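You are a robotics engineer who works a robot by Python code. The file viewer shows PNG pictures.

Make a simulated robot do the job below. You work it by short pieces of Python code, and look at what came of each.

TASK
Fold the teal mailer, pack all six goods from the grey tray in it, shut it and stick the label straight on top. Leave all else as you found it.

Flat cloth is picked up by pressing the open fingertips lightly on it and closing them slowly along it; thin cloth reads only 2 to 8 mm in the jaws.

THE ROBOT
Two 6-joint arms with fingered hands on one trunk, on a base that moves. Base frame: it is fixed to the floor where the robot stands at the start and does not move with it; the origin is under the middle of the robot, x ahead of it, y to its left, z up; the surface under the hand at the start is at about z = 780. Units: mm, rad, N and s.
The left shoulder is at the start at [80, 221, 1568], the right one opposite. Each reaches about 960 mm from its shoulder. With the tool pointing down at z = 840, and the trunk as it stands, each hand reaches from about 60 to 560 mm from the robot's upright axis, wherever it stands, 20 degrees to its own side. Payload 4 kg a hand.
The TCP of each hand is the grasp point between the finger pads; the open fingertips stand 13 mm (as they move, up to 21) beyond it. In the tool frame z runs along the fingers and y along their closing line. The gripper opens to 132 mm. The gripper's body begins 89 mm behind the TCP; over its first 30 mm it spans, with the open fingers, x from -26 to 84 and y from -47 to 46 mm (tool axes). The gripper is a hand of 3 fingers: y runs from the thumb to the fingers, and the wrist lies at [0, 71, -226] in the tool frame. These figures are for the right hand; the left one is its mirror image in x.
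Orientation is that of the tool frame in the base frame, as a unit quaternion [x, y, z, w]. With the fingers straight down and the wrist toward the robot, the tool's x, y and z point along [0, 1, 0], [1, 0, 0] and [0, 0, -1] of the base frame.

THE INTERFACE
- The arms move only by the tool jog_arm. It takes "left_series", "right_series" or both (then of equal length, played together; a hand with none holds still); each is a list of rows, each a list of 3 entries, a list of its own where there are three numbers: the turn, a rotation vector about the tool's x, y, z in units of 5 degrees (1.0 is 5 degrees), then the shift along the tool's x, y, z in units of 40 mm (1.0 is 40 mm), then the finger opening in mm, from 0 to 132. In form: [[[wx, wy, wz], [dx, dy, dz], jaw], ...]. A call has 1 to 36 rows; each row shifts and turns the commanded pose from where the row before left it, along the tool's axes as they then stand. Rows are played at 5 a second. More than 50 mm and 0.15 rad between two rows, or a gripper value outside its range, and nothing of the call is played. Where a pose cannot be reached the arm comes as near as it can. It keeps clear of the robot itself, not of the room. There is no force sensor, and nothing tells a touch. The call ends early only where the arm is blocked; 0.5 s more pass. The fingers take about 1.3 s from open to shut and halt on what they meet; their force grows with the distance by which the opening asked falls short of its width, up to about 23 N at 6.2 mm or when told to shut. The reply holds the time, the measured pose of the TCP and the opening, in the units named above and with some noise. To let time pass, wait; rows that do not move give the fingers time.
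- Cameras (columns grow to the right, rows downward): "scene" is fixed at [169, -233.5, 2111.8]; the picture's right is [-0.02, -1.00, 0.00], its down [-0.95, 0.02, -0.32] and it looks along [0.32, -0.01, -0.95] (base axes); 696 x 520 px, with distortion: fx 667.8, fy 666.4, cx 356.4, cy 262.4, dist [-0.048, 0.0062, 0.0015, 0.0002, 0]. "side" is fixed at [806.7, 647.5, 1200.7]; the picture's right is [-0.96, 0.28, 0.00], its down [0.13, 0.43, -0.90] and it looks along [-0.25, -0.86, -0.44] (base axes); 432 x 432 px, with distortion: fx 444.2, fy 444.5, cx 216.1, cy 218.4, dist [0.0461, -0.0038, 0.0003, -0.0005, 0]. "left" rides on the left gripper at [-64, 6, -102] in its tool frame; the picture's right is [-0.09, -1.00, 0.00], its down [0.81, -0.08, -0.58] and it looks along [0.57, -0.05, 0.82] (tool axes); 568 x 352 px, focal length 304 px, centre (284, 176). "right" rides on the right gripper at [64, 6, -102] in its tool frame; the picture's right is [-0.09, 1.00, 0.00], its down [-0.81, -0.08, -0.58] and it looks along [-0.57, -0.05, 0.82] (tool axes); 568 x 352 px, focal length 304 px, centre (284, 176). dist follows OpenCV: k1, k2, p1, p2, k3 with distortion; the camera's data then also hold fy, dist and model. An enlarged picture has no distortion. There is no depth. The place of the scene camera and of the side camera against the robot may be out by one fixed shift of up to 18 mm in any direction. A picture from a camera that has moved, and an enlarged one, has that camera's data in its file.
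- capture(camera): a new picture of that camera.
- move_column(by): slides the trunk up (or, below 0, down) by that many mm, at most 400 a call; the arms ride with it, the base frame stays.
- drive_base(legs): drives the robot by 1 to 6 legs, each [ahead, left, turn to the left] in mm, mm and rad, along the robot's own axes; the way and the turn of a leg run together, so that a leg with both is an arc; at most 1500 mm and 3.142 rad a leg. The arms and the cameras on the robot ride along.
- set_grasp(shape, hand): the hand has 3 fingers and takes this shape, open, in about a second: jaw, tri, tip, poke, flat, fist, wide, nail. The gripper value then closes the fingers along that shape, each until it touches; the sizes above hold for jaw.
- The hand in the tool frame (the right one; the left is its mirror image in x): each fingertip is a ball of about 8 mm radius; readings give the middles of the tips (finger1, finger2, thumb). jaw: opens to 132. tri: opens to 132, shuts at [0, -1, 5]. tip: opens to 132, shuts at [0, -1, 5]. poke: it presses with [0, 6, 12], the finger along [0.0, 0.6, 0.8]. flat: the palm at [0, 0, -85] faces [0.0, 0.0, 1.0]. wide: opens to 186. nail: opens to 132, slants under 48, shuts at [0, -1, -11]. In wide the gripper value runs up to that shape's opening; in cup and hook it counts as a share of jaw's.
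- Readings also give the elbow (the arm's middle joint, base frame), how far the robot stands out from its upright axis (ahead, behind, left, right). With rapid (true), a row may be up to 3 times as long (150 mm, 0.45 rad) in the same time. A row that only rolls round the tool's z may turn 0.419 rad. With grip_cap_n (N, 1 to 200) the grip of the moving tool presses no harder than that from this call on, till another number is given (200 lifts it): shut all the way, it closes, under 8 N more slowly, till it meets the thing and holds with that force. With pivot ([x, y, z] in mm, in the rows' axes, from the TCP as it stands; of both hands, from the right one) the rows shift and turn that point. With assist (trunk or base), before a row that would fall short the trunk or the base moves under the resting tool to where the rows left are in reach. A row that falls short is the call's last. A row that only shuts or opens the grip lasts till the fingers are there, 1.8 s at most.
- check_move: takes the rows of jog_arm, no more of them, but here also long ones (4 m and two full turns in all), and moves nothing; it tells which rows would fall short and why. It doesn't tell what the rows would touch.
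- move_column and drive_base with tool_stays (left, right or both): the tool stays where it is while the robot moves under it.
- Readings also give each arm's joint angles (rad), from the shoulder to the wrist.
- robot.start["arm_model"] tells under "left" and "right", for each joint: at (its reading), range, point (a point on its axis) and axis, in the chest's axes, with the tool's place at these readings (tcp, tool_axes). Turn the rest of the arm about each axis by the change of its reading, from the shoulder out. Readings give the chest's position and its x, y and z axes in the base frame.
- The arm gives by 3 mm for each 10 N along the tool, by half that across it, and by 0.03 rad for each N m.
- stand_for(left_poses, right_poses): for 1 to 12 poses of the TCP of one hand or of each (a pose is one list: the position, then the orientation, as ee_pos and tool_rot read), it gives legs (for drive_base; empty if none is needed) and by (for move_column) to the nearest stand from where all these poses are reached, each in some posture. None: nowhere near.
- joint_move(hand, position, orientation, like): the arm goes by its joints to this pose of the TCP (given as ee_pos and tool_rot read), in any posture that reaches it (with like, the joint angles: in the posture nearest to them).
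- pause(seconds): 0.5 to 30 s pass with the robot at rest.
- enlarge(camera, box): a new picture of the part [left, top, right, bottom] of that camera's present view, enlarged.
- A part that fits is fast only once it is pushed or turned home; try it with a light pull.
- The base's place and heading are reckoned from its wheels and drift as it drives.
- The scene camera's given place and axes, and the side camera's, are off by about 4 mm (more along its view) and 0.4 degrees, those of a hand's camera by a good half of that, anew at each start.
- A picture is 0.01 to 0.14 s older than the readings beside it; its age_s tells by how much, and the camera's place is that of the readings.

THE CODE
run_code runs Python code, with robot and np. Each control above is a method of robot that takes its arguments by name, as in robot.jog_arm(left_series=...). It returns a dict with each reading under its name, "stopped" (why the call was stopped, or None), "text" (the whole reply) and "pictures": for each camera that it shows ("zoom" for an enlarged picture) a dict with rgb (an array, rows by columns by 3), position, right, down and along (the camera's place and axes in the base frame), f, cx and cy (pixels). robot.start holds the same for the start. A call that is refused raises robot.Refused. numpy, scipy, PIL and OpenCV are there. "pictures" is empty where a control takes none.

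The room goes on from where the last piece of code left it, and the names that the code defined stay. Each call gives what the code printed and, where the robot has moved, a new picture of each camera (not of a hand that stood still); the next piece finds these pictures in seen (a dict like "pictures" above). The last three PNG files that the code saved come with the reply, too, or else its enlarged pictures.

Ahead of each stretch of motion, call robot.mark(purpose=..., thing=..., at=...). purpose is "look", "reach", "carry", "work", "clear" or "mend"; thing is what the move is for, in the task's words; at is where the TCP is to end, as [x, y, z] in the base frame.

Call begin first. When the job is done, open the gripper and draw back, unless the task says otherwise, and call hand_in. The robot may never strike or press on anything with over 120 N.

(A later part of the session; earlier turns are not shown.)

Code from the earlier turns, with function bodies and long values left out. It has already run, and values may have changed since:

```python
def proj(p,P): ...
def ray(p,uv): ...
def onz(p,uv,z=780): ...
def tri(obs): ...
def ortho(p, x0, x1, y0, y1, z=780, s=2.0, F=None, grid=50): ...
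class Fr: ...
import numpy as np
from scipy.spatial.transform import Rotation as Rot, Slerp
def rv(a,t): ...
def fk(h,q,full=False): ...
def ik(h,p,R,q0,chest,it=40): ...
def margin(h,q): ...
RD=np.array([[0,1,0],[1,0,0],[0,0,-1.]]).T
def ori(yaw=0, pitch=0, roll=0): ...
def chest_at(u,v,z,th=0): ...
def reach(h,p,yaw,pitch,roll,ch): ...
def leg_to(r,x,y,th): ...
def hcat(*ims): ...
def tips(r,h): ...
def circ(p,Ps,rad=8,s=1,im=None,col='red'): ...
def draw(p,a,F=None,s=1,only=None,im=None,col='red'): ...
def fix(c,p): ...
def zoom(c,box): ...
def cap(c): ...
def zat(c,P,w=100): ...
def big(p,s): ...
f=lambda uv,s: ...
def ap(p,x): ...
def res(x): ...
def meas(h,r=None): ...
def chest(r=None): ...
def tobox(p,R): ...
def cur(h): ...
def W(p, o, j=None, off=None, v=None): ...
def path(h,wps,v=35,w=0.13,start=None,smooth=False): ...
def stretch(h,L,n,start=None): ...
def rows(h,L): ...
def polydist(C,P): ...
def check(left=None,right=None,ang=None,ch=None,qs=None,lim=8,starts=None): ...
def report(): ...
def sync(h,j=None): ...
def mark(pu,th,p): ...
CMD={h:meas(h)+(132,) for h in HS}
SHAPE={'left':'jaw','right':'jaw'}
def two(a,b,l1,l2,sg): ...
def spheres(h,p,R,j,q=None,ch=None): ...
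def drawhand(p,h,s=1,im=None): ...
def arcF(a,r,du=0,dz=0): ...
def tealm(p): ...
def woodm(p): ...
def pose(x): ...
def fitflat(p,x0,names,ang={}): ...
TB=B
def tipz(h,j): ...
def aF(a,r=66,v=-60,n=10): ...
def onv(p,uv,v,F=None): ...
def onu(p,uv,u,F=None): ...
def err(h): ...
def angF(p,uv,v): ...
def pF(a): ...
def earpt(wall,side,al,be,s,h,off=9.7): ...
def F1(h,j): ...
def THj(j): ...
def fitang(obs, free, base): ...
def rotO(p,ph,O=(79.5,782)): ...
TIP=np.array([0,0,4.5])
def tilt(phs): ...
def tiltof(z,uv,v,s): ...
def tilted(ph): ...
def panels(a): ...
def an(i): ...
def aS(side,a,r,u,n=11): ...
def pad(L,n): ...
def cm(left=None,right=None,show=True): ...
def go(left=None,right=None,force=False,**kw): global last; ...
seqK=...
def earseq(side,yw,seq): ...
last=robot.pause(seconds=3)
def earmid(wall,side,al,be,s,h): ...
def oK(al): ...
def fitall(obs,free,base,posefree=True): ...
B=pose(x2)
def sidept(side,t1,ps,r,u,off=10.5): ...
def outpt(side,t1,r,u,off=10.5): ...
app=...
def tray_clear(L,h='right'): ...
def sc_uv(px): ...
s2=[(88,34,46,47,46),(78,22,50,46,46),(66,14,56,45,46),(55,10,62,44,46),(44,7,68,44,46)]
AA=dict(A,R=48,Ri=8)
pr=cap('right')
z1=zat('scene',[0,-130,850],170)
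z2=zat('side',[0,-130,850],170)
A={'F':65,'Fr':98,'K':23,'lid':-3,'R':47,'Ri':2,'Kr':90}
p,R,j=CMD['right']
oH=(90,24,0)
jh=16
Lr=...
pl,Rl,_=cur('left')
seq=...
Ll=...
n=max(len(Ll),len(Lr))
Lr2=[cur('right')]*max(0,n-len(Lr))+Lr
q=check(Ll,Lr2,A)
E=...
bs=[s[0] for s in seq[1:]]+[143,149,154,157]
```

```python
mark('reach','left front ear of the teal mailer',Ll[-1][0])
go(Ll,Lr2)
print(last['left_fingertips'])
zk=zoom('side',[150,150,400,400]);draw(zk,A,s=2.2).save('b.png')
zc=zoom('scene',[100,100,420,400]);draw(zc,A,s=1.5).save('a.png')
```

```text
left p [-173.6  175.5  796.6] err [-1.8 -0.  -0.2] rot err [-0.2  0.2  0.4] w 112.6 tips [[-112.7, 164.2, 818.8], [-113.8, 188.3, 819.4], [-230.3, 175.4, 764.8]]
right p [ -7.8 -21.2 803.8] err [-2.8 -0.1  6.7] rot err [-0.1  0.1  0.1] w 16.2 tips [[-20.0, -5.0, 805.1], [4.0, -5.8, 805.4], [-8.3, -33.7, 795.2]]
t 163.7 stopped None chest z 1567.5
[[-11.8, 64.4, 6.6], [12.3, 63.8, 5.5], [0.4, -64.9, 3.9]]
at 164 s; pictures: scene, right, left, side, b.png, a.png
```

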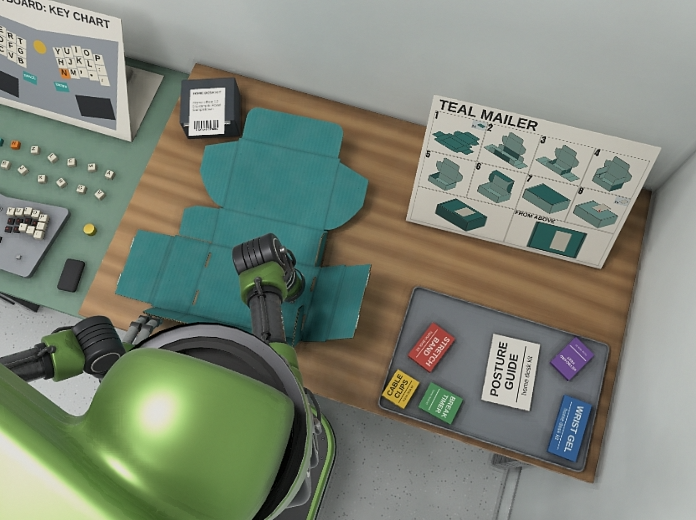

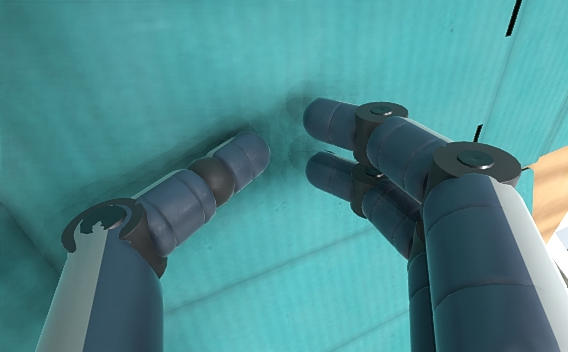

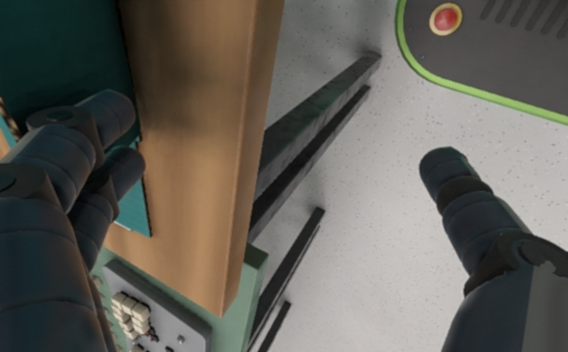

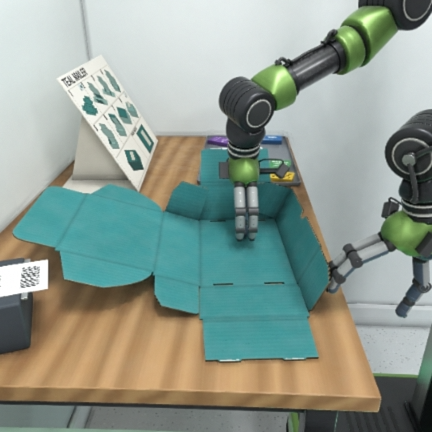

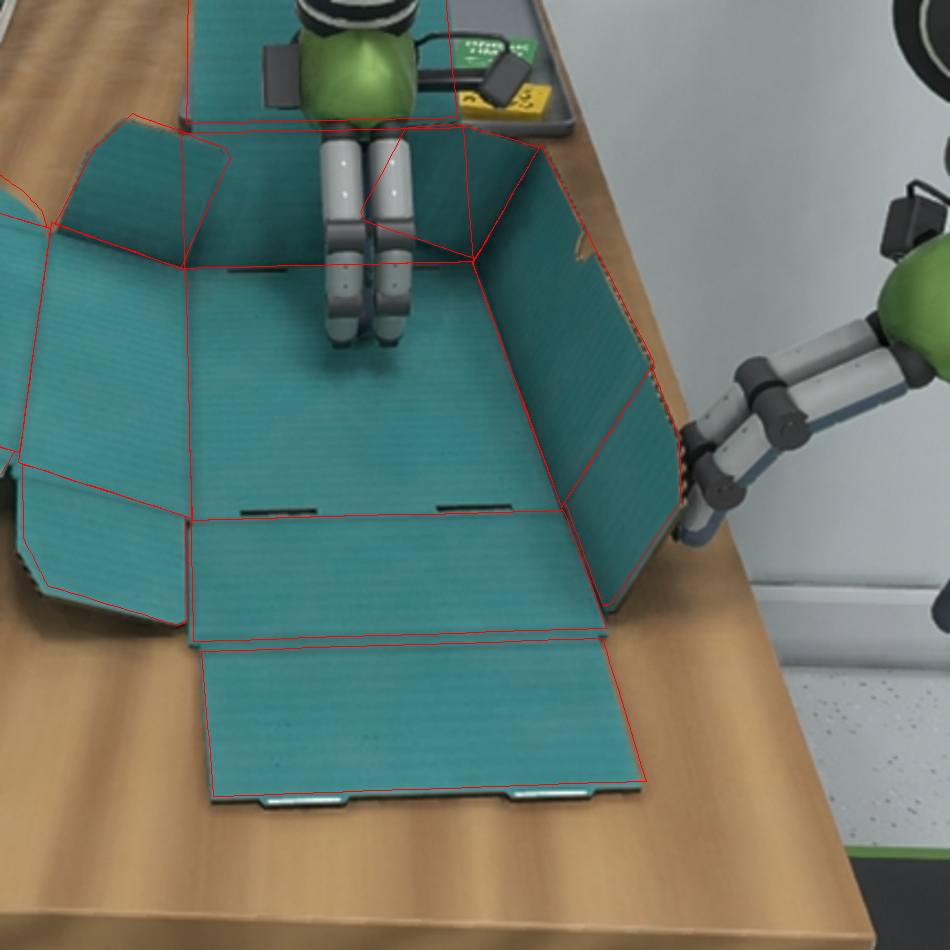

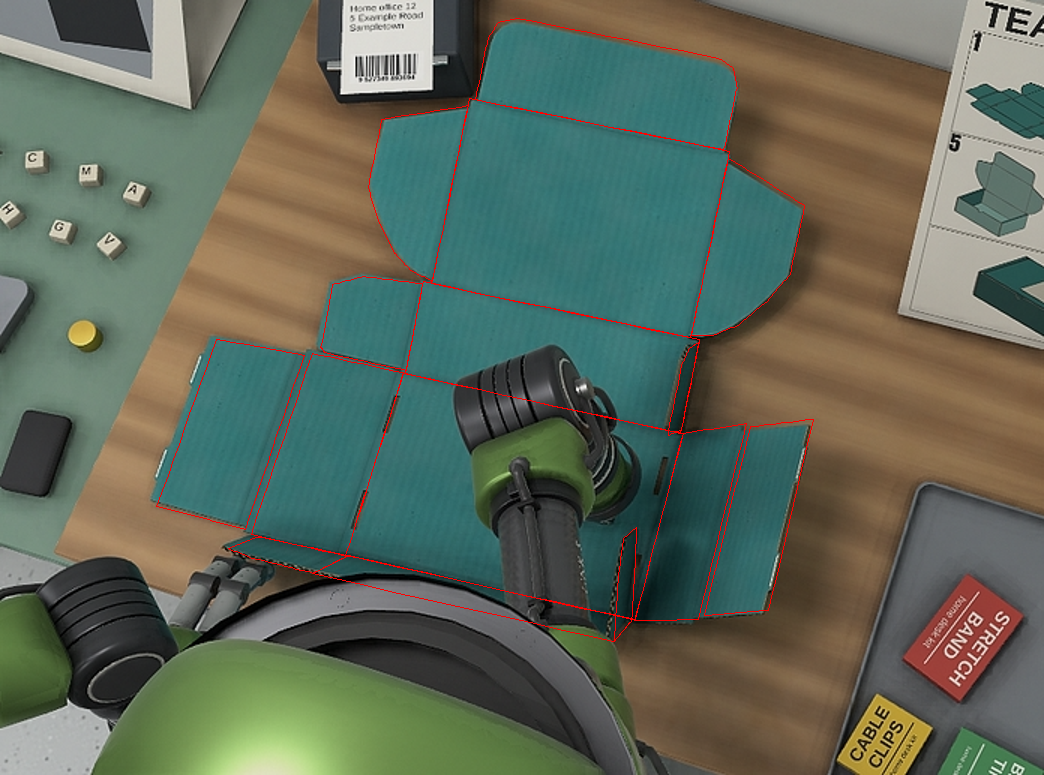

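```python
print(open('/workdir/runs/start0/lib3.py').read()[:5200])
import inspect
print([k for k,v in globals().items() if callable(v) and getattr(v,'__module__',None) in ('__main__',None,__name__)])
```

```text
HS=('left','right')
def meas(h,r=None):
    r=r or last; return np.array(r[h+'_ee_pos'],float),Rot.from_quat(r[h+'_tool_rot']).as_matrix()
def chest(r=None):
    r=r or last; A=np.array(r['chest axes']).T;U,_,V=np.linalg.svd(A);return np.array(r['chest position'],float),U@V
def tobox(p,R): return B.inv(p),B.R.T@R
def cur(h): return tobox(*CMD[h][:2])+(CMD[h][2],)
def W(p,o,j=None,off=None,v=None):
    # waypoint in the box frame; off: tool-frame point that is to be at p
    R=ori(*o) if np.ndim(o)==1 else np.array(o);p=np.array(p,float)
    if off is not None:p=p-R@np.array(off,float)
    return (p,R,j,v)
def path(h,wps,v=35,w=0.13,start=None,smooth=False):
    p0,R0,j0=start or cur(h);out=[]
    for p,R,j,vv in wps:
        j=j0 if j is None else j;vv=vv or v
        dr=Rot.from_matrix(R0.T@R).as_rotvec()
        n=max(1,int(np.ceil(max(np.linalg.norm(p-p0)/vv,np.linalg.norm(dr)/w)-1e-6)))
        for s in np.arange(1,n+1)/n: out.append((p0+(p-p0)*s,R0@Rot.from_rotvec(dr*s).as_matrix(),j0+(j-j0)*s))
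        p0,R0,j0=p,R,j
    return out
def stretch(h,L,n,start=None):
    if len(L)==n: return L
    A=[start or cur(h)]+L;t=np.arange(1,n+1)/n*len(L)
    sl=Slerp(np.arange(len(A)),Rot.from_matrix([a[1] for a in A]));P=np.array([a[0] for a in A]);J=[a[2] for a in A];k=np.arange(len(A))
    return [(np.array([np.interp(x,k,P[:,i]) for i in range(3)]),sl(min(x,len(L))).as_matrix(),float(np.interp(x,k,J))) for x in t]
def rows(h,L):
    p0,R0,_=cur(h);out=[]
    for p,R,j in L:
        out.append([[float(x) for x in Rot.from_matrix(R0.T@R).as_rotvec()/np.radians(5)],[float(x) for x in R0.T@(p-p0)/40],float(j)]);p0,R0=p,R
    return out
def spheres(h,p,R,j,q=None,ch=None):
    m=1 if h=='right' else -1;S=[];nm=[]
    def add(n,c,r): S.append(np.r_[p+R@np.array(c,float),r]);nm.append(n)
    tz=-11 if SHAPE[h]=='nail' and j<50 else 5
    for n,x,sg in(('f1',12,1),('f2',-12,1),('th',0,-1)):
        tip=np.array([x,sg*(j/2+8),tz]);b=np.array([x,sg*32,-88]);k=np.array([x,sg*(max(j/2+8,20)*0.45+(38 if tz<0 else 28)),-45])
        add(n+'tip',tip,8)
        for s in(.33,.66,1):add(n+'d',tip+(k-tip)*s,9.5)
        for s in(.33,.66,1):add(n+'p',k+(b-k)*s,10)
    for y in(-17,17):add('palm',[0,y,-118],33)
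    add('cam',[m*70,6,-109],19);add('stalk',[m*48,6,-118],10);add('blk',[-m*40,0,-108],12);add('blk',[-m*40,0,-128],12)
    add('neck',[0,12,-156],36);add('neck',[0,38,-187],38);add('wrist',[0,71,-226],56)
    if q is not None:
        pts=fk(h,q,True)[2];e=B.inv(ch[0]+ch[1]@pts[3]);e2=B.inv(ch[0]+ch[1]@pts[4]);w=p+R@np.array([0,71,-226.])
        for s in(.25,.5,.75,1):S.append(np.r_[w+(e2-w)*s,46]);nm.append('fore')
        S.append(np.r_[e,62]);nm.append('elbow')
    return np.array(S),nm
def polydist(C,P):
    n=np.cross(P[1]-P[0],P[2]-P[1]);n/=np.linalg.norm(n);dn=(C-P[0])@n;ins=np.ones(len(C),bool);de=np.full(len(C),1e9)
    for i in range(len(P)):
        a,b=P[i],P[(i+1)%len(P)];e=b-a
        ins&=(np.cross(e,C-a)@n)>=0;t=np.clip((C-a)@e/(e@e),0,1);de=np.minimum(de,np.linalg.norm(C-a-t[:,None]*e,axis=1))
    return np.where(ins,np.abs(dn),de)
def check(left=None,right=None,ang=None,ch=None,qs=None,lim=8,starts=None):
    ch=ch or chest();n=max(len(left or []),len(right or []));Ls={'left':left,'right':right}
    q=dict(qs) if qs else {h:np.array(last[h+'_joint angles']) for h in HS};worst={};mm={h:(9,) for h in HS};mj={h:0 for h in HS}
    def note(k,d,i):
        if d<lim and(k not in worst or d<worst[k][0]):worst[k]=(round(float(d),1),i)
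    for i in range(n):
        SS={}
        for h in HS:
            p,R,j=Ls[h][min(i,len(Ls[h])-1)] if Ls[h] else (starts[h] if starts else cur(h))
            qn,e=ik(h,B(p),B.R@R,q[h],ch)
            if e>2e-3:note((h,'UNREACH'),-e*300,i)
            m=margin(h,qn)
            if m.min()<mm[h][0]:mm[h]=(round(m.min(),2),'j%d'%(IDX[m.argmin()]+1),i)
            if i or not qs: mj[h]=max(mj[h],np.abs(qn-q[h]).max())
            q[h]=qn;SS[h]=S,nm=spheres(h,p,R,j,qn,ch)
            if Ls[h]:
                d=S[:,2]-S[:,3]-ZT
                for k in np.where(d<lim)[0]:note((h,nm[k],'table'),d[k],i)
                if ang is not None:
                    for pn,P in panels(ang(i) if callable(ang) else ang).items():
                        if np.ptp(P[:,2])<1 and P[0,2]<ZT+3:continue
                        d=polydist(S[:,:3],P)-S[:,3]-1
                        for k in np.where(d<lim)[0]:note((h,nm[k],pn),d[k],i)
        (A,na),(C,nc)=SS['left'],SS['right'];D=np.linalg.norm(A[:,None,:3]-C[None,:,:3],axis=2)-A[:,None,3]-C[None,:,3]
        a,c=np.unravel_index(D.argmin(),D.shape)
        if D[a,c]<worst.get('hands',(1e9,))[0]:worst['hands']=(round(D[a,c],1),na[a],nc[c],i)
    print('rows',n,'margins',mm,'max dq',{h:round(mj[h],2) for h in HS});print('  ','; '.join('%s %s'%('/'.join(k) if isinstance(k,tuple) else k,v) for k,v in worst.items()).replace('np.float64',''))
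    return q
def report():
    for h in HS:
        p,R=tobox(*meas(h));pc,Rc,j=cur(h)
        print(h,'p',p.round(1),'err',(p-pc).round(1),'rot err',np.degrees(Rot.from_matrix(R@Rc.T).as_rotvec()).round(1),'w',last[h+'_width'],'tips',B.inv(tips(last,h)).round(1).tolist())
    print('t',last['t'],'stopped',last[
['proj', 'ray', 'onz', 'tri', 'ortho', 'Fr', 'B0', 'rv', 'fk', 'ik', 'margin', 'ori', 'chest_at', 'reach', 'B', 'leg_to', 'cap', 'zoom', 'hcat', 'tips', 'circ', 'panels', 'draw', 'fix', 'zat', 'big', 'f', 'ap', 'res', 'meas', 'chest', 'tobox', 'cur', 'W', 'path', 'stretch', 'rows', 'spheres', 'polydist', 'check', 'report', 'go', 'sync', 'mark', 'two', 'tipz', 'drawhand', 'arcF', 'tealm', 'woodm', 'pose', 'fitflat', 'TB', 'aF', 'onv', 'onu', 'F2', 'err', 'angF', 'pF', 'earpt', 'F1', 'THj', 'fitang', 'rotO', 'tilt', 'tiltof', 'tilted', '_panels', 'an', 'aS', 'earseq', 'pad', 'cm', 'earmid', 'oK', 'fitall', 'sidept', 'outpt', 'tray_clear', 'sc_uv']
at 164 s; pictures: none, as the robot has not moved
```

```python
import dis
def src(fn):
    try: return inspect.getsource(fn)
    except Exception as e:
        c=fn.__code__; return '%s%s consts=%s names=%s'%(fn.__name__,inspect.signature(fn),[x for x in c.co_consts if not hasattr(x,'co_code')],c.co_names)
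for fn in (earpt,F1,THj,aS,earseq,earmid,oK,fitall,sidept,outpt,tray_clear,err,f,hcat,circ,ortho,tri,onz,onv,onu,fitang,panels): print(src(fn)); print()
print(A,TIP,SHAPE)
for r in E: print(r[0].round(1),round(r[2],1))
ps=cap('scene');pd=cap('side')
hcat([draw(zat('scene',[40,0,800],380),A,s=1),draw(pd,A,s=1.5)]).save('a.png')
```

```text
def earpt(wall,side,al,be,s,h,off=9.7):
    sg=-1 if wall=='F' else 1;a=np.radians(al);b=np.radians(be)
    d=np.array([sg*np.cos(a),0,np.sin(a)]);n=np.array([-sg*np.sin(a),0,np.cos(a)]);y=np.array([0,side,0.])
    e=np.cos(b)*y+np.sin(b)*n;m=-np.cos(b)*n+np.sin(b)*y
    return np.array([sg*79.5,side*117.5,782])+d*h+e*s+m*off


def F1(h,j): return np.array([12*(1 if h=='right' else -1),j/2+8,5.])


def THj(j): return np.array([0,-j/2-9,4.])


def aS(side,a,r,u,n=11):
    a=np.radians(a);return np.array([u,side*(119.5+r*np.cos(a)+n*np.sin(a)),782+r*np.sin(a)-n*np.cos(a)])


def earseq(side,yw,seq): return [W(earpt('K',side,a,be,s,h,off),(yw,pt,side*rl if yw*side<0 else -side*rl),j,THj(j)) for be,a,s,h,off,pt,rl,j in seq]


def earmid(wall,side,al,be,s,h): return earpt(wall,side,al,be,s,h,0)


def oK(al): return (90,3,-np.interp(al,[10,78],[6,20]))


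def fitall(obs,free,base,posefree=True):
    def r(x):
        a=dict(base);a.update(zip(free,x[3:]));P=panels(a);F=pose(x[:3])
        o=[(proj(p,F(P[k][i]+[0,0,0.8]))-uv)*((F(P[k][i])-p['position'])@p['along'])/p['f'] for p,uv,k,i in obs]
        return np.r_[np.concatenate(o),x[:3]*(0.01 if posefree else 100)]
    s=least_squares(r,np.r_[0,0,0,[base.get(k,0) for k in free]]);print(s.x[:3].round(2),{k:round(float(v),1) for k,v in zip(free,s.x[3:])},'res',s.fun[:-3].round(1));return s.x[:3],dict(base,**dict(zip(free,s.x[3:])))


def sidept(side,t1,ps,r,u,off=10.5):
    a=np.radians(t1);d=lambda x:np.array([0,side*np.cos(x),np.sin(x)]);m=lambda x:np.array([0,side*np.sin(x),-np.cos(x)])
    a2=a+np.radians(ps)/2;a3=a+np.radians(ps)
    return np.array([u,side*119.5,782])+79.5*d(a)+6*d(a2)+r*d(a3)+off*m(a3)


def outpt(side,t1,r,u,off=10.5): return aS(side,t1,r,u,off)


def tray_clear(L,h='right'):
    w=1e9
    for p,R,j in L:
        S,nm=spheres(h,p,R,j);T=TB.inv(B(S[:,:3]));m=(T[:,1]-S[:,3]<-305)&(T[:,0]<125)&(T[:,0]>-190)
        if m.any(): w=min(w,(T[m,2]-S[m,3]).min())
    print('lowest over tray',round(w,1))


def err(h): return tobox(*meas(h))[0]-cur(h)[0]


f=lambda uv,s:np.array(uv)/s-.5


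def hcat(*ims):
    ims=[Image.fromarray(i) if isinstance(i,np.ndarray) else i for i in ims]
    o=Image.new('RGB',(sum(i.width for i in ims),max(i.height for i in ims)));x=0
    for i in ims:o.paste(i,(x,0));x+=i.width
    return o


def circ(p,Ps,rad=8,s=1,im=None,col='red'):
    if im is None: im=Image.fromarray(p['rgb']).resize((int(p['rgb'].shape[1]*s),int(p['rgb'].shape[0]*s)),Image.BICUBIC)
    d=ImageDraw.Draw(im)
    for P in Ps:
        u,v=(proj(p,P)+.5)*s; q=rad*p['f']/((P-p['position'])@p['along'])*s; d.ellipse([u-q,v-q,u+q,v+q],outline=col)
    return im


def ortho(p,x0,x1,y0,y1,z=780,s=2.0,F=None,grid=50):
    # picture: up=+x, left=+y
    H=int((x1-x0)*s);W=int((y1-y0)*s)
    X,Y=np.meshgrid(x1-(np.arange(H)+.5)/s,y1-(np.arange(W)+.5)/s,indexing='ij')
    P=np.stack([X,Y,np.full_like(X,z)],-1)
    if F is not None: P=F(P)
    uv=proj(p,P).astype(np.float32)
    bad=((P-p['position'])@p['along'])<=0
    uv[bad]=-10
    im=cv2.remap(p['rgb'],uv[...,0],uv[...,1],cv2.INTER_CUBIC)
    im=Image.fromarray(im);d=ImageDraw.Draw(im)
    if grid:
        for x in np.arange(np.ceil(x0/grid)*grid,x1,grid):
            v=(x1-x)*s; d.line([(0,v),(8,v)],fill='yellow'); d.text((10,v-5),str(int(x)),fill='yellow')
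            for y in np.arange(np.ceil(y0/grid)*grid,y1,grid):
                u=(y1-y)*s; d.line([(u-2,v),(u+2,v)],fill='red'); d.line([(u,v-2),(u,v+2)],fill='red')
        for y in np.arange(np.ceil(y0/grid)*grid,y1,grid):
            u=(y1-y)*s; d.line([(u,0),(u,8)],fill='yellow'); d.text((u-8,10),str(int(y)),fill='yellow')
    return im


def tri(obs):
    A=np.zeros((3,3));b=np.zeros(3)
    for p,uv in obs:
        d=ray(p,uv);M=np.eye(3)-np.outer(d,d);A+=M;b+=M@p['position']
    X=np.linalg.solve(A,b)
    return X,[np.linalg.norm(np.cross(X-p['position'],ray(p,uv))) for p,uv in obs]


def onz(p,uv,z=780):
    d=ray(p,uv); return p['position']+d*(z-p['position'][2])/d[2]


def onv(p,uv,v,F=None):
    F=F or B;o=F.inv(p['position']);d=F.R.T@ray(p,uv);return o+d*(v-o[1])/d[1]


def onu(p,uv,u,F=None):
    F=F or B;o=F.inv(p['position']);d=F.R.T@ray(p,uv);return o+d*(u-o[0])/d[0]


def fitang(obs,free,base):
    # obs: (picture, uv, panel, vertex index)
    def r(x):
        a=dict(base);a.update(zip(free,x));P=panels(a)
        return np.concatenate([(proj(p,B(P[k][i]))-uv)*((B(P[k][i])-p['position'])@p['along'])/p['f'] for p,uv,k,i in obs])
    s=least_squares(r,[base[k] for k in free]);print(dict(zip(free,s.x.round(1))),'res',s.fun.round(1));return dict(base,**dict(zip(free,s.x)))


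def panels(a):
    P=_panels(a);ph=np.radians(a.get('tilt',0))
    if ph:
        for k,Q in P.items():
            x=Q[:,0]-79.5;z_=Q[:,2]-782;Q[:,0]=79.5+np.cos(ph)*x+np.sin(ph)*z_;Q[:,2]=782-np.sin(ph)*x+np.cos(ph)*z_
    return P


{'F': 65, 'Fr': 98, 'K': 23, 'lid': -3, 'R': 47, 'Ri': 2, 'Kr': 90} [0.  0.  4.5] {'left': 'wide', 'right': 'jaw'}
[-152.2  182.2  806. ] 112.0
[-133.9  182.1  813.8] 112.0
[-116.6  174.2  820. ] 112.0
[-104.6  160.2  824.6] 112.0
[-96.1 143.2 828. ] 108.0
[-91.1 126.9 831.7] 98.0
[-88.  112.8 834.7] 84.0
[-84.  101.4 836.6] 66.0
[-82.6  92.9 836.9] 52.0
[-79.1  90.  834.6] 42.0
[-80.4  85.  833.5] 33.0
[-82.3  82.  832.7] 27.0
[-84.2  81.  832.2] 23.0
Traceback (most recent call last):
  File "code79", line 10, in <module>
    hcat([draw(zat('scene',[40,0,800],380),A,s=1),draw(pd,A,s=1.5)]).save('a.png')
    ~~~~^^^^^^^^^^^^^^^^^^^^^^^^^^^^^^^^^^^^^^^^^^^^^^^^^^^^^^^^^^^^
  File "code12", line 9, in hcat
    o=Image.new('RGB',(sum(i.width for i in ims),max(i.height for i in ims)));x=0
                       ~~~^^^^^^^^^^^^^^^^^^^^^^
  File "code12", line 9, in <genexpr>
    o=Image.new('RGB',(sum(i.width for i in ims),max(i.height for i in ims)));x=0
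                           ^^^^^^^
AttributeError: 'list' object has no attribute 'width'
at 164 s; pictures: 250_zoom.png
```

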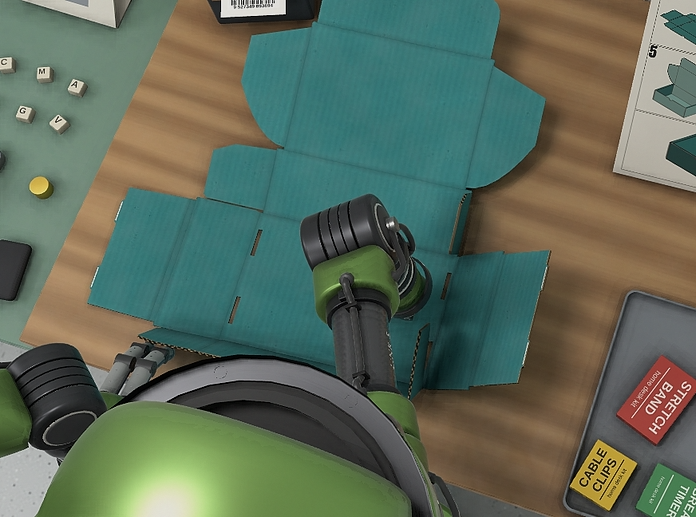

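```python
ps=cap('scene');pd=cap('side');pl=cap('left');pr=cap('right')
hcat(draw(ps,A,s=1.3),draw(pd,A,s=1.6)).save('a.png')
hcat(draw(pl,A,s=1.4),draw(pr,A,s=1.4)).save('b.png')
report()
```

```text
left p [-173.6  175.5  796.6] err [-1.8 -0.  -0.2] rot err [-0.2  0.2  0.4] w 112.6 tips [[-112.7, 164.2, 818.8], [-113.8, 188.3, 819.4], [-230.3, 175.4, 764.8]]
right p [ -7.8 -21.2 803.8] err [-2.8 -0.1  6.7] rot err [-0.1  0.1  0.1] w 16.2 tips [[-20.0, -5.0, 805.1], [4.0, -5.8, 805.4], [-8.3, -33.7, 795.2]]
t 163.7 stopped None chest z 1567.5
at 164 s; pictures: a.png, b.png
```

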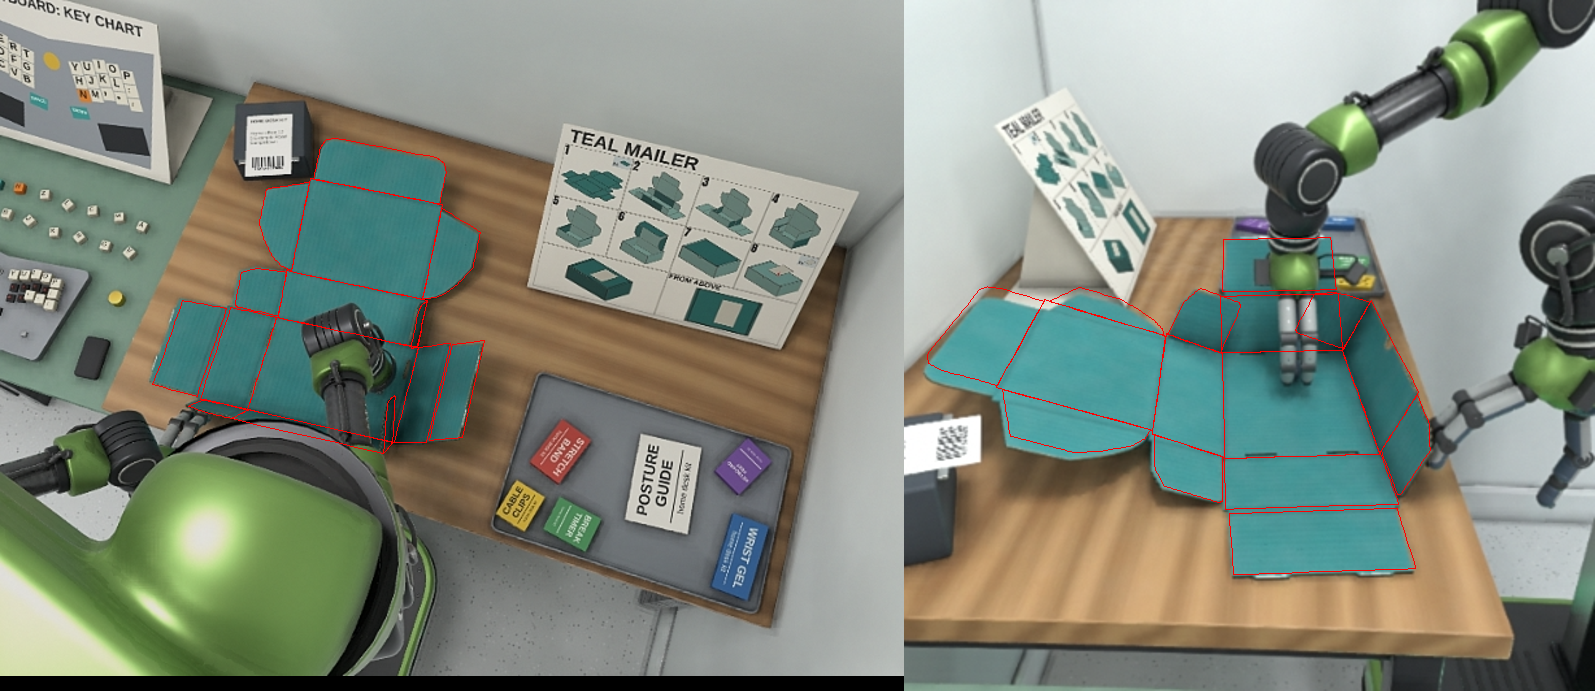

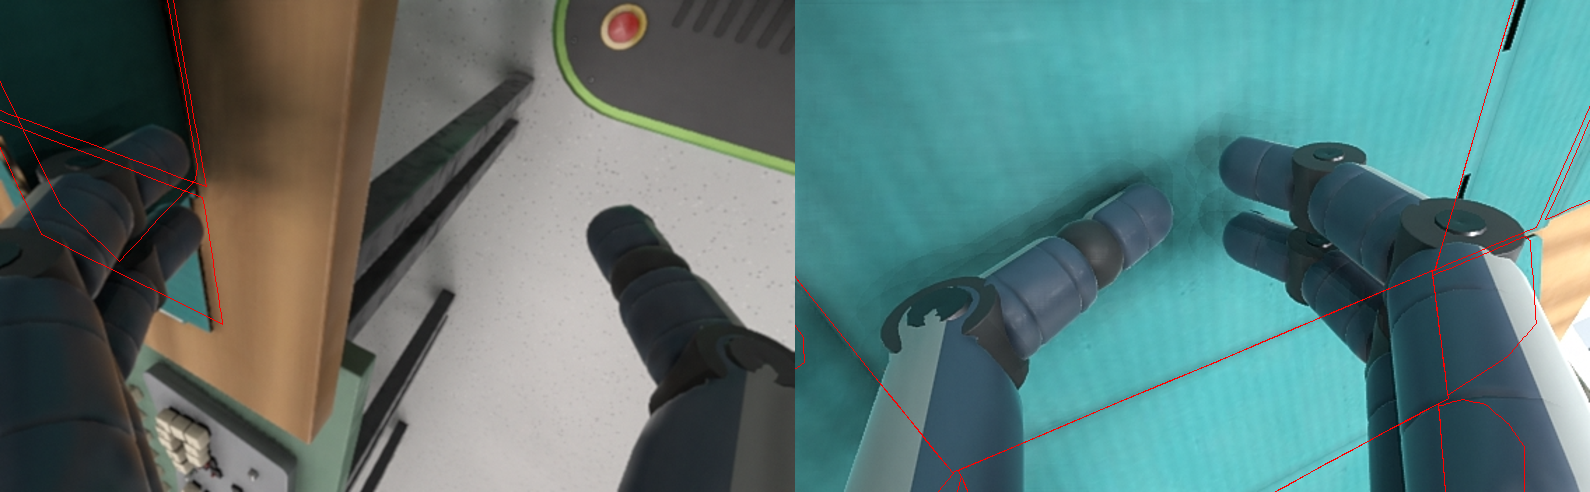

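```python
zs=zoom('scene',[400,85,670,285]);big(zs,2).save('a.png')
check(left=E,ang=A)
for p,R,j in E: print(np.round(p+R@F1('left',j),1),np.round(p+R@THj(j),1),np.degrees(Rot.from_matrix(R@RD.T).as_euler('ZXY')).round(0),j)
```

```text
rows 13 margins {'left': (np.float64(0.34), 'j6', 7), 'right': (np.float64(0.69), 'j6', 12)} max dq {'left': np.float64(0.2), 'right': np.float64(0.04)}
   left/thtip/table (-14.1, 0); left/thd/table (-4.8, 0); left/f1tip/Fl (-0.2, 0); left/f1d/Fl (-0.4, 0); left/f2tip/Fl (-0.4, 0); left/f2d/Fl (-1.7, 0); left/f2m/Fl (1.1, 0); hands ((39.0), 'wrist', 'wrist', 12); left/thtip/F (-5.8, 11); left/thd/F (-2.5, 11)
[-92.1 170.2 828.5] [-209.4  182.2  774.9] [ -0.   0. -25.] 112.0
[-73.  170.1 834.2] [-192.2  182.1  784.7] [ -0.   0. -23.] 112.0
[-55.  162.2 838.3] [-175.8  174.2  793. ] [ -0.   0. -21.] 112.0
[-42.5 148.2 840.7] [-164.8  160.2  799.7] [ -0.   0. -19.] 112.0
[-35.6 131.2 842.4] [-154.8  143.2  804.7] [ -0.   0. -18.] 108.0
[-35.2 114.9 843.6] [-145.4  126.9  810.9] [ -0.   0. -17.] 98.0
[-38.5 100.8 843.7] [-135.9  112.8  816.8] [ -0.   0. -16.] 84.0
[-43.1  89.4 842.4] [-123.5  101.4  821.9] [ -0.   0. -15.] 66.0
[-48.5  80.9 840.8] [-115.4   92.9  823.9] [ -0.   0. -15.] 52.0
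[-49.8  78.  837.3] [-107.   90.  823.] [ -0.   0. -15.] 42.0
[-55.4  73.  835. ] [-104.   85.  823.] [ -0.   0. -15.] 33.0
[-60.2  70.  833.4] [-103.   82.  823.] [ -0.   0. -15.] 27.0
[-64.1  69.  832.4] [-103.   81.  823.] [ -0.   0. -15.] 23.0
at 164 s; pictures: a.png
```

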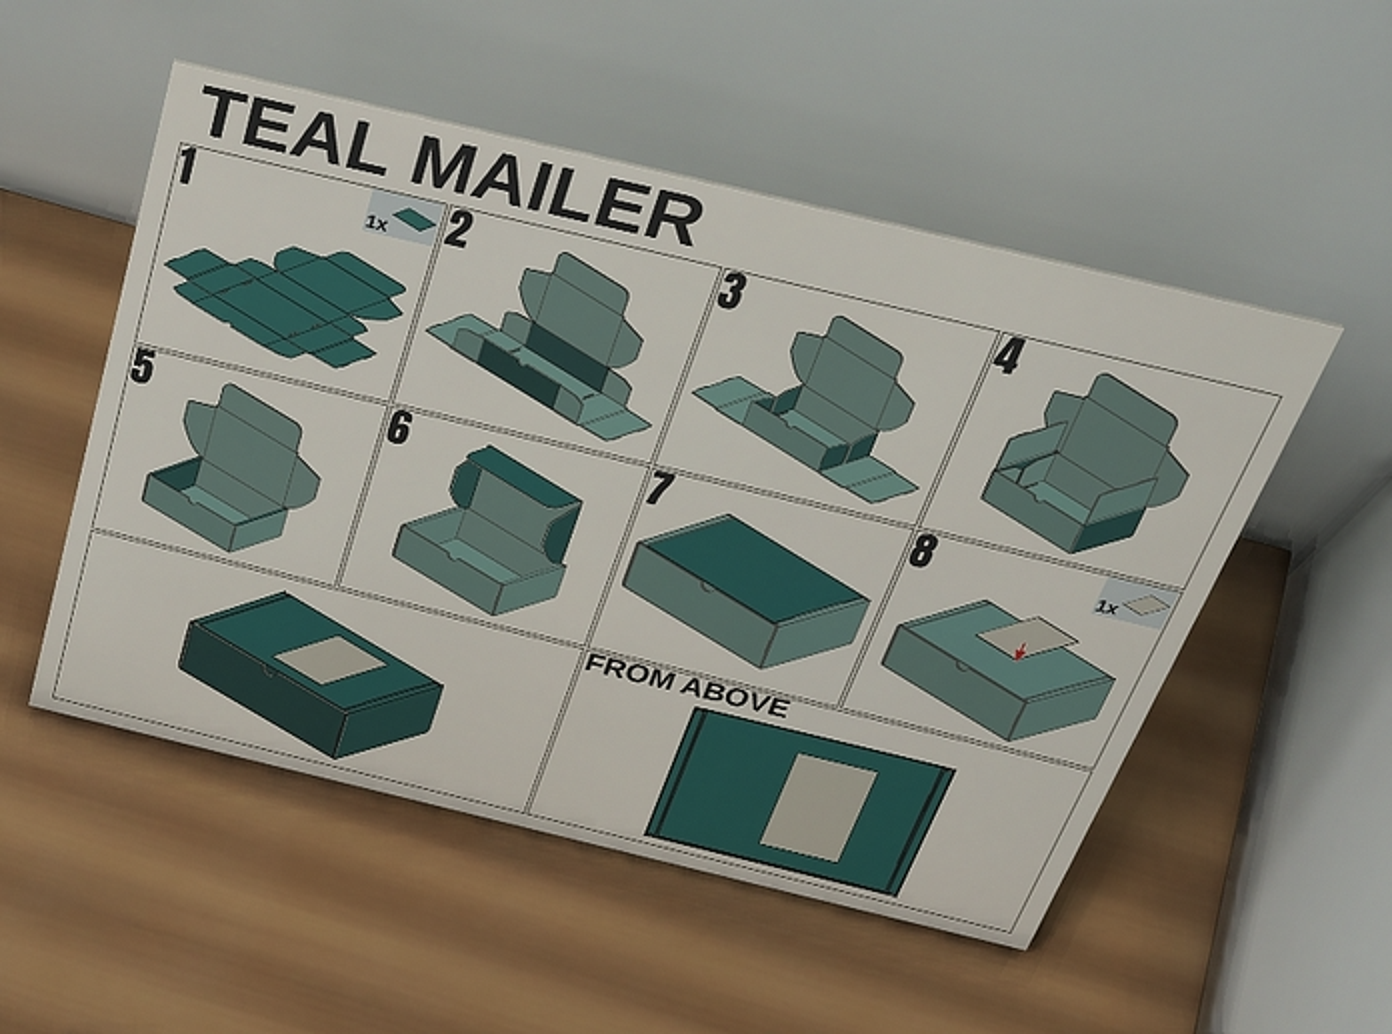

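```python
T=[TB.inv(B(p+R@THj(j))) for p,R,j in E];print(np.round(T[:4],1), TB.inv(B([0,0,0])), np.degrees(B.th-TB.th))
ok=all((t[0]<-169-9) or (t[2]>790) for t in T);print(ok)
if ok:
    mark('work','left front ear of the teal mailer',E[-1][0])
    go(left=E)
```

```text
[[-235.3  153.3  774.9]
 [-218.1  154.7  784.7]
 [-201.2  148.3  793. ]
 [-188.9  135.3  799.7]] [-10.45902621  -9.51090393   0.        ] 5.135272768437255
True
left p [-86.2  81.8 832.5] err [-2.   0.8  0.3] rot err [-0.4  0.1  0.2] w 25.0 tips [[-63.9, 69.8, 834.9], [-71.7, 94.4, 833.3], [-99.0, 81.9, 828.7]]
right p [ -6.3 -19.5 803.7] err [-1.3  1.6  6.6] rot err [0.  0.2 0.2] w 15.7 tips [[-18.6, -3.4, 805.0], [5.4, -4.1, 805.3], [-6.4, -33.5, 792.9]]
t 167.0 stopped None chest z 1567.4
at 167 s; pictures: scene, left, side
```

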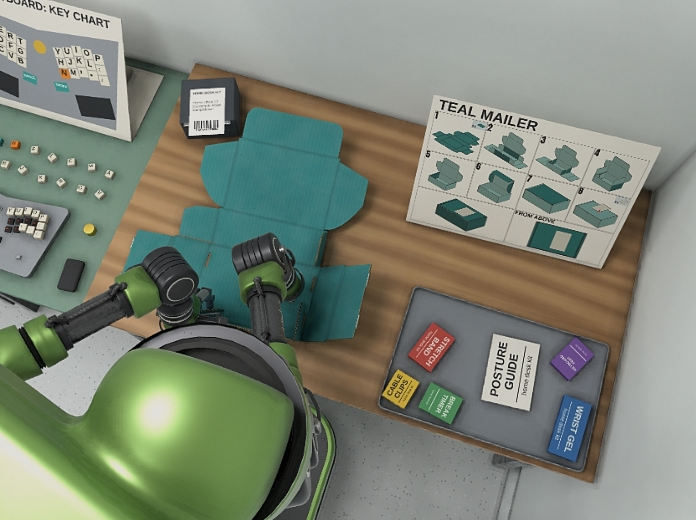

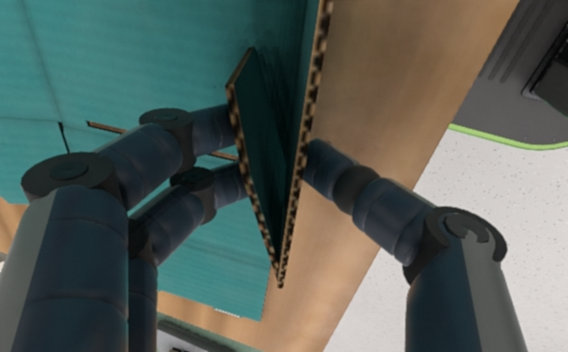

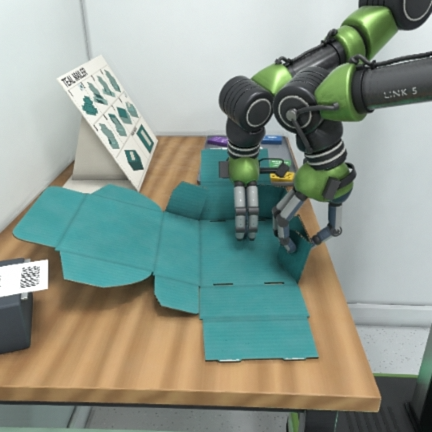

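```python
print(seqK)
for k in ('seq','seqK2','seq2','seqE'):
    if k in globals(): print(k,globals()[k])
ps=cap('scene');pd=cap('side');pl=cap('left')
A2=dict(A,F=75,Fl=157)
hcat(draw(zat('side',[60,150,800],200),A2,s=1.6),draw(pl,A2,s=1.4)).save('a.png')
```

```text
[(2, 21, 66, 57, 10.5, 38, 12, 42), (14, 24, 63, 56, 10.5, 36, 13, 40), (30, 27, 62, 52, 10.5, 33, 15, 36), (47, 27, 62, 46, 10.5, 30, 17, 32), (64, 25, 62, 40, 10.5, 27, 18, 28), (81, 22, 62, 36, 10.5, 24, 18, 24), (98, 18, 62, 34, 10.5, 21, 18, 20), (114, 15, 61, 34, 10.5, 18, 17, 18), (128, 13, 60, 34, 10.5, 16, 15, 16), (140, 12, 60, 34, 11, 15, 14, 16), (150, 11, 60, 34, 11.5, 14, 13, 16)]
seq [(0, 67, 46, 48, 112, 26, 14), (15, 70, 52, 48, 112, 25, 9.7), (32, 73, 56, 48, 112, 23, 9.7), (50, 75, 58, 48, 112, 21, 9.7), (68, 76, 58, 48, 112, 19, 9.7), (86, 76, 58, 48, 108, 18, 9.7), (102, 75, 58, 48, 98, 17, 9.7), (116, 74, 58, 48, 84, 16, 9.7), (128, 74, 58, 48, 66, 15, 9.7), (138, 74, 58, 48, 52, 15, 9.7)]
at 167 s; pictures: a.png
```

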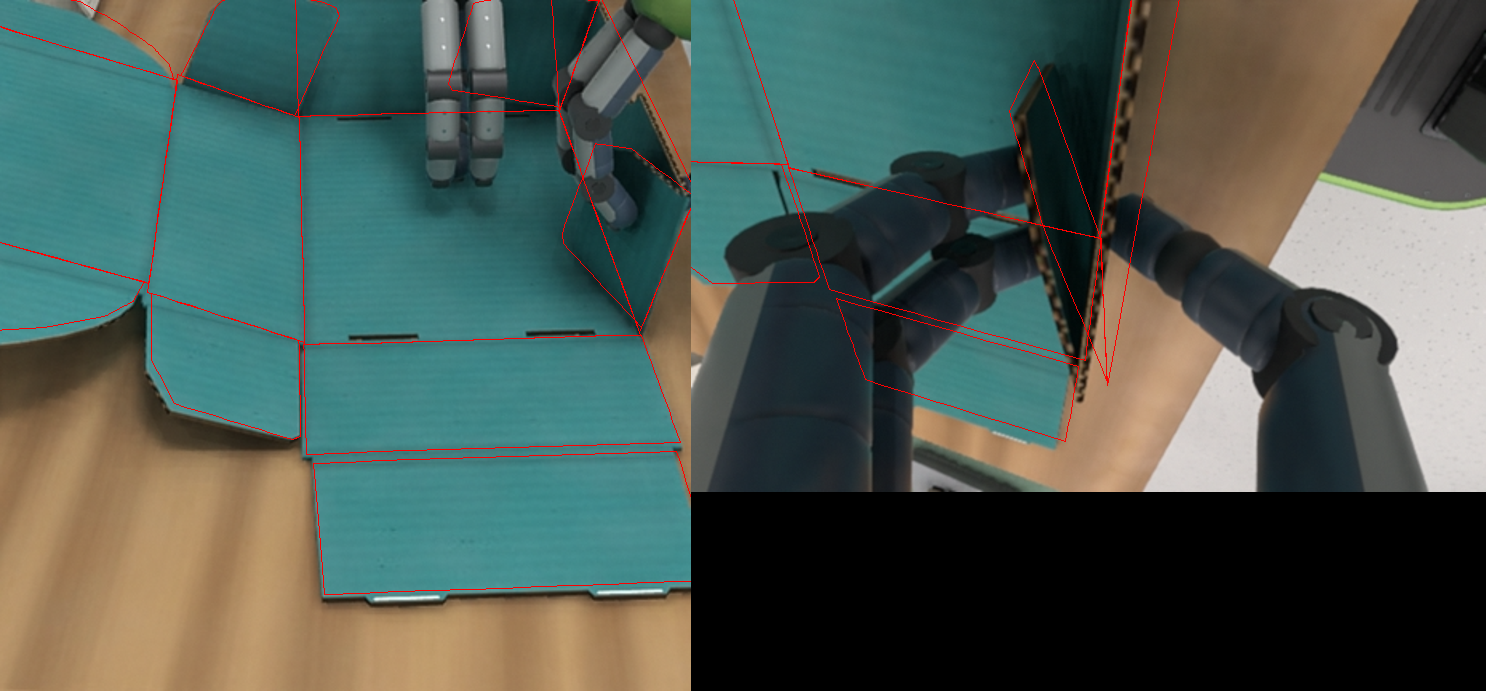

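```python
def tipyz(h,j):
    if SHAPE[h]=='wide' and j>130: return np.interp(j,[130,166,186],[73,91.5,99]),np.interp(j,[130,166,186],[5,-6.5,-10])
    return j/2+8,tipz(h,j)
def spheres(h,p,R,j,q=None,ch=None):
    m=1 if h=='right' else -1;S=[];nm=[]
    def add(n,c,r): S.append(np.r_[p+R@np.array(c,float),r]);nm.append(n)
    ty,tz=tipyz(h,j);ph=np.radians(60 if (tz<-5 and SHAPE[h]=='nail') else np.interp(j,[0,132,186],[50,-10,-40]))
    tip=np.array([ty,tz]);dip=tip+20*np.array([np.sin(ph),-np.cos(ph)]);mcp=np.array([21,-95.]);pip=two(dip,mcp,33,55,1)
    for n,x in(('f1',12*m),('f2',-12*m)):
        add(n+'tip',[x,*tip],8);add(n+'d',[x,*(tip+dip)/2],8);add(n+'d',[x,*dip],9);add(n+'m',[x,*(dip+pip)/2],9);add(n+'m',[x,*pip],11)
        for s in(.25,.5,.75,1):add(n+'p',[x,*(pip+(mcp-pip)*s)],10)
    tip=np.array([-ty-1,tz-.5]);b=np.array([-36,-88.]);k=two(tip,b,57,47,-1)
    add('thtip',[0,*tip],8.5)
    for s in(.2,.4,.6,.8,1):add('thd',[0,*(tip+(k-tip)*s)],9+2*s)
    for s in(.33,.66,1):add('thp',[0,*(k+(b-k)*s)],11)
    for y in(-17,17):add('palm',[0,y,-120],32)
    add('cam',[m*70,6,-109],19);add('stalk',[m*48,6,-118],10);add('blk',[-m*40,0,-108],11);add('blk',[-m*40,0,-128],11)
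    add('neck',[0,12,-156],36);add('neck',[0,38,-187],38);add('wrist',[0,71,-226],56)
    if q is not None:
        pts=fk(h,q,True)[2];e=B.inv(ch[0]+ch[1]@pts[3]);e2=B.inv(ch[0]+ch[1]@pts[4]);w=p+R@np.array([0,71,-226.])
        for s in(.25,.5,.75,1):S.append(np.r_[w+(e2-w)*s,46]);nm.append('fore')
        S.append(np.r_[e,62]);nm.append('elbow')
    return np.array(S),nm
rel=[W(earpt('F',1,al,be,58,h),(0,15,0),j,F1('left',j)) for al,be,h,j in((77,135,48,56),(75,118,49,72),(73,100,52,90),(70,82,56,102),(68,64,60,108))]
L1=path('left',rel)
tr=[W([-62,178,868],(-18,18,2),96),W([10,212,868],(-46,26,7),70),W([85,228,850],(-74,34,11),48),W([130,226,805],(-88,38,12),42,THj(42)),W([136,208,793],(-88,38,12),42,THj(42),v=20)]
L2=path('left',tr,start=L1[-1],v=42,w=0.14)
print(len(L1),len(L2))
q=check(left=L1+L2,ang=dict(A,F=68,Fl=88),lim=12);cm(left=L1+L2)
SK=path('left',earseq(1,-88,seqK),start=L2[-1]);print(len(SK))
check(left=SK,qs=q,ang=dict(A,F=68,Fl=88,K=15,Kl=90),lim=6)
# label position for clearance
print(B.inv(onz(ps,[190,135],890)),B.inv(onz(ps,[226,135],890)),B.inv(onz(ps,[183,138],780)),B.inv(onz(ps,[240,138],780)))
```

```text
5 15
rows 20 margins {'left': (np.float64(0.23), 'j6', 7), 'right': (np.float64(0.69), 'j6', 19)} max dq {'left': np.float64(0.18), 'right': np.float64(0.04)}
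   left/thtip/F (7.8, 0); left/thd/F (10.2, 0); left/f2tip/Fl (-5.8, 1); left/f2d/Fl (-7.1, 1); left/f2m/Fl (4.1, 1); hands ((50.2), 'wrist', 'wrist', 0); left/f1tip/Fl (-6.3, 2); left/f1d/Fl (-6.2, 2); left/f1m/Fl (7.0, 2); left/thtip/table (4.1, 19); left/thd/table (7.8, 19); left/thtip/Kl (9.6, 19)
check_move: every row is in reach
11
rows 11 margins {'left': (np.float64(0.6), 'j6', 10), 'right': (np.float64(0.69), 'j6', 10)} max dq {'left': np.float64(0.13), 'right': 0}
   left/thtip/table (5.9, 0); hands ((-2.4), 'wrist', 'wrist', 10); left/f1tip/Kl (-4.2, 4); left/f1d/Kl (-1.4, 3); left/f2tip/Kl (-4.3, 4); left/f2d/Kl (-0.2, 3); left/thtip/Kl (-7.9, 6); left/thd/Kl (-8.5, 7); left/thp/Kl (5.5, 10)
[266.73300417 201.87148263 890.        ] [282.76065129 128.46751307 890.        ] [310.23924567 260.17316227 780.        ] [337.88710973 133.71873141 780.        ]
at 167 s; pictures: scene, side
```

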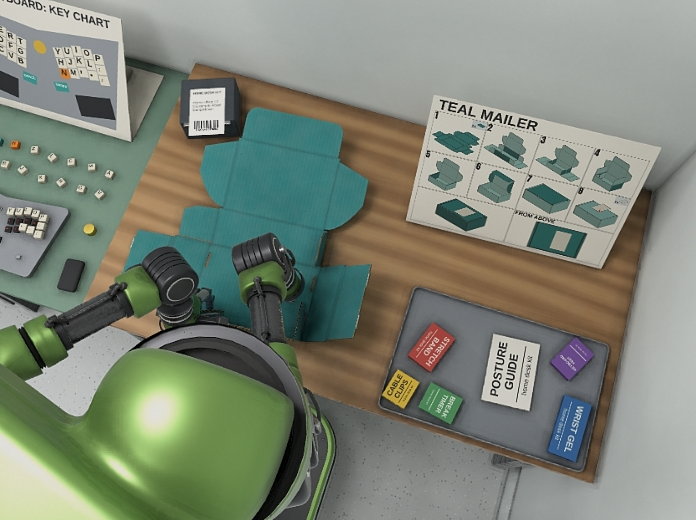

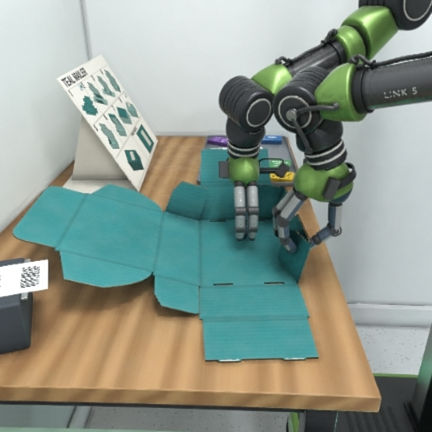

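```python
last=robot.pause(seconds=3)
mark('reach','left back ear of the teal mailer',L2[-1][0])
go(left=L1+L2)
A.update(Fl=88)
pd=cap('side');pl=cap('left')
hcat(draw(zat('side',[40,150,810],240),A,s=1.6),draw(pl,A,s=1.4)).save('a.png')
```

```text
left p [130.3 186.3 815.8] err [-1.9 -0.4  1.7] rot err [-0.4  0.2  0. ] w 41.3 tips [[116.2, 159.7, 827.3], [140.9, 161.1, 832.2], [134.5, 207.5, 794.8]]
right p [ -6.7 -19.1 803.8] err [-1.7  2.   6.7] rot err [0.  0.2 0.1] w 16.7 tips [[-18.9, -2.9, 805.1], [5.1, -3.7, 805.4], [-7.2, -33.2, 793.0]]
t 174.6 stopped None chest z 1568.2
at 175 s; pictures: scene, left, side, a.png
```

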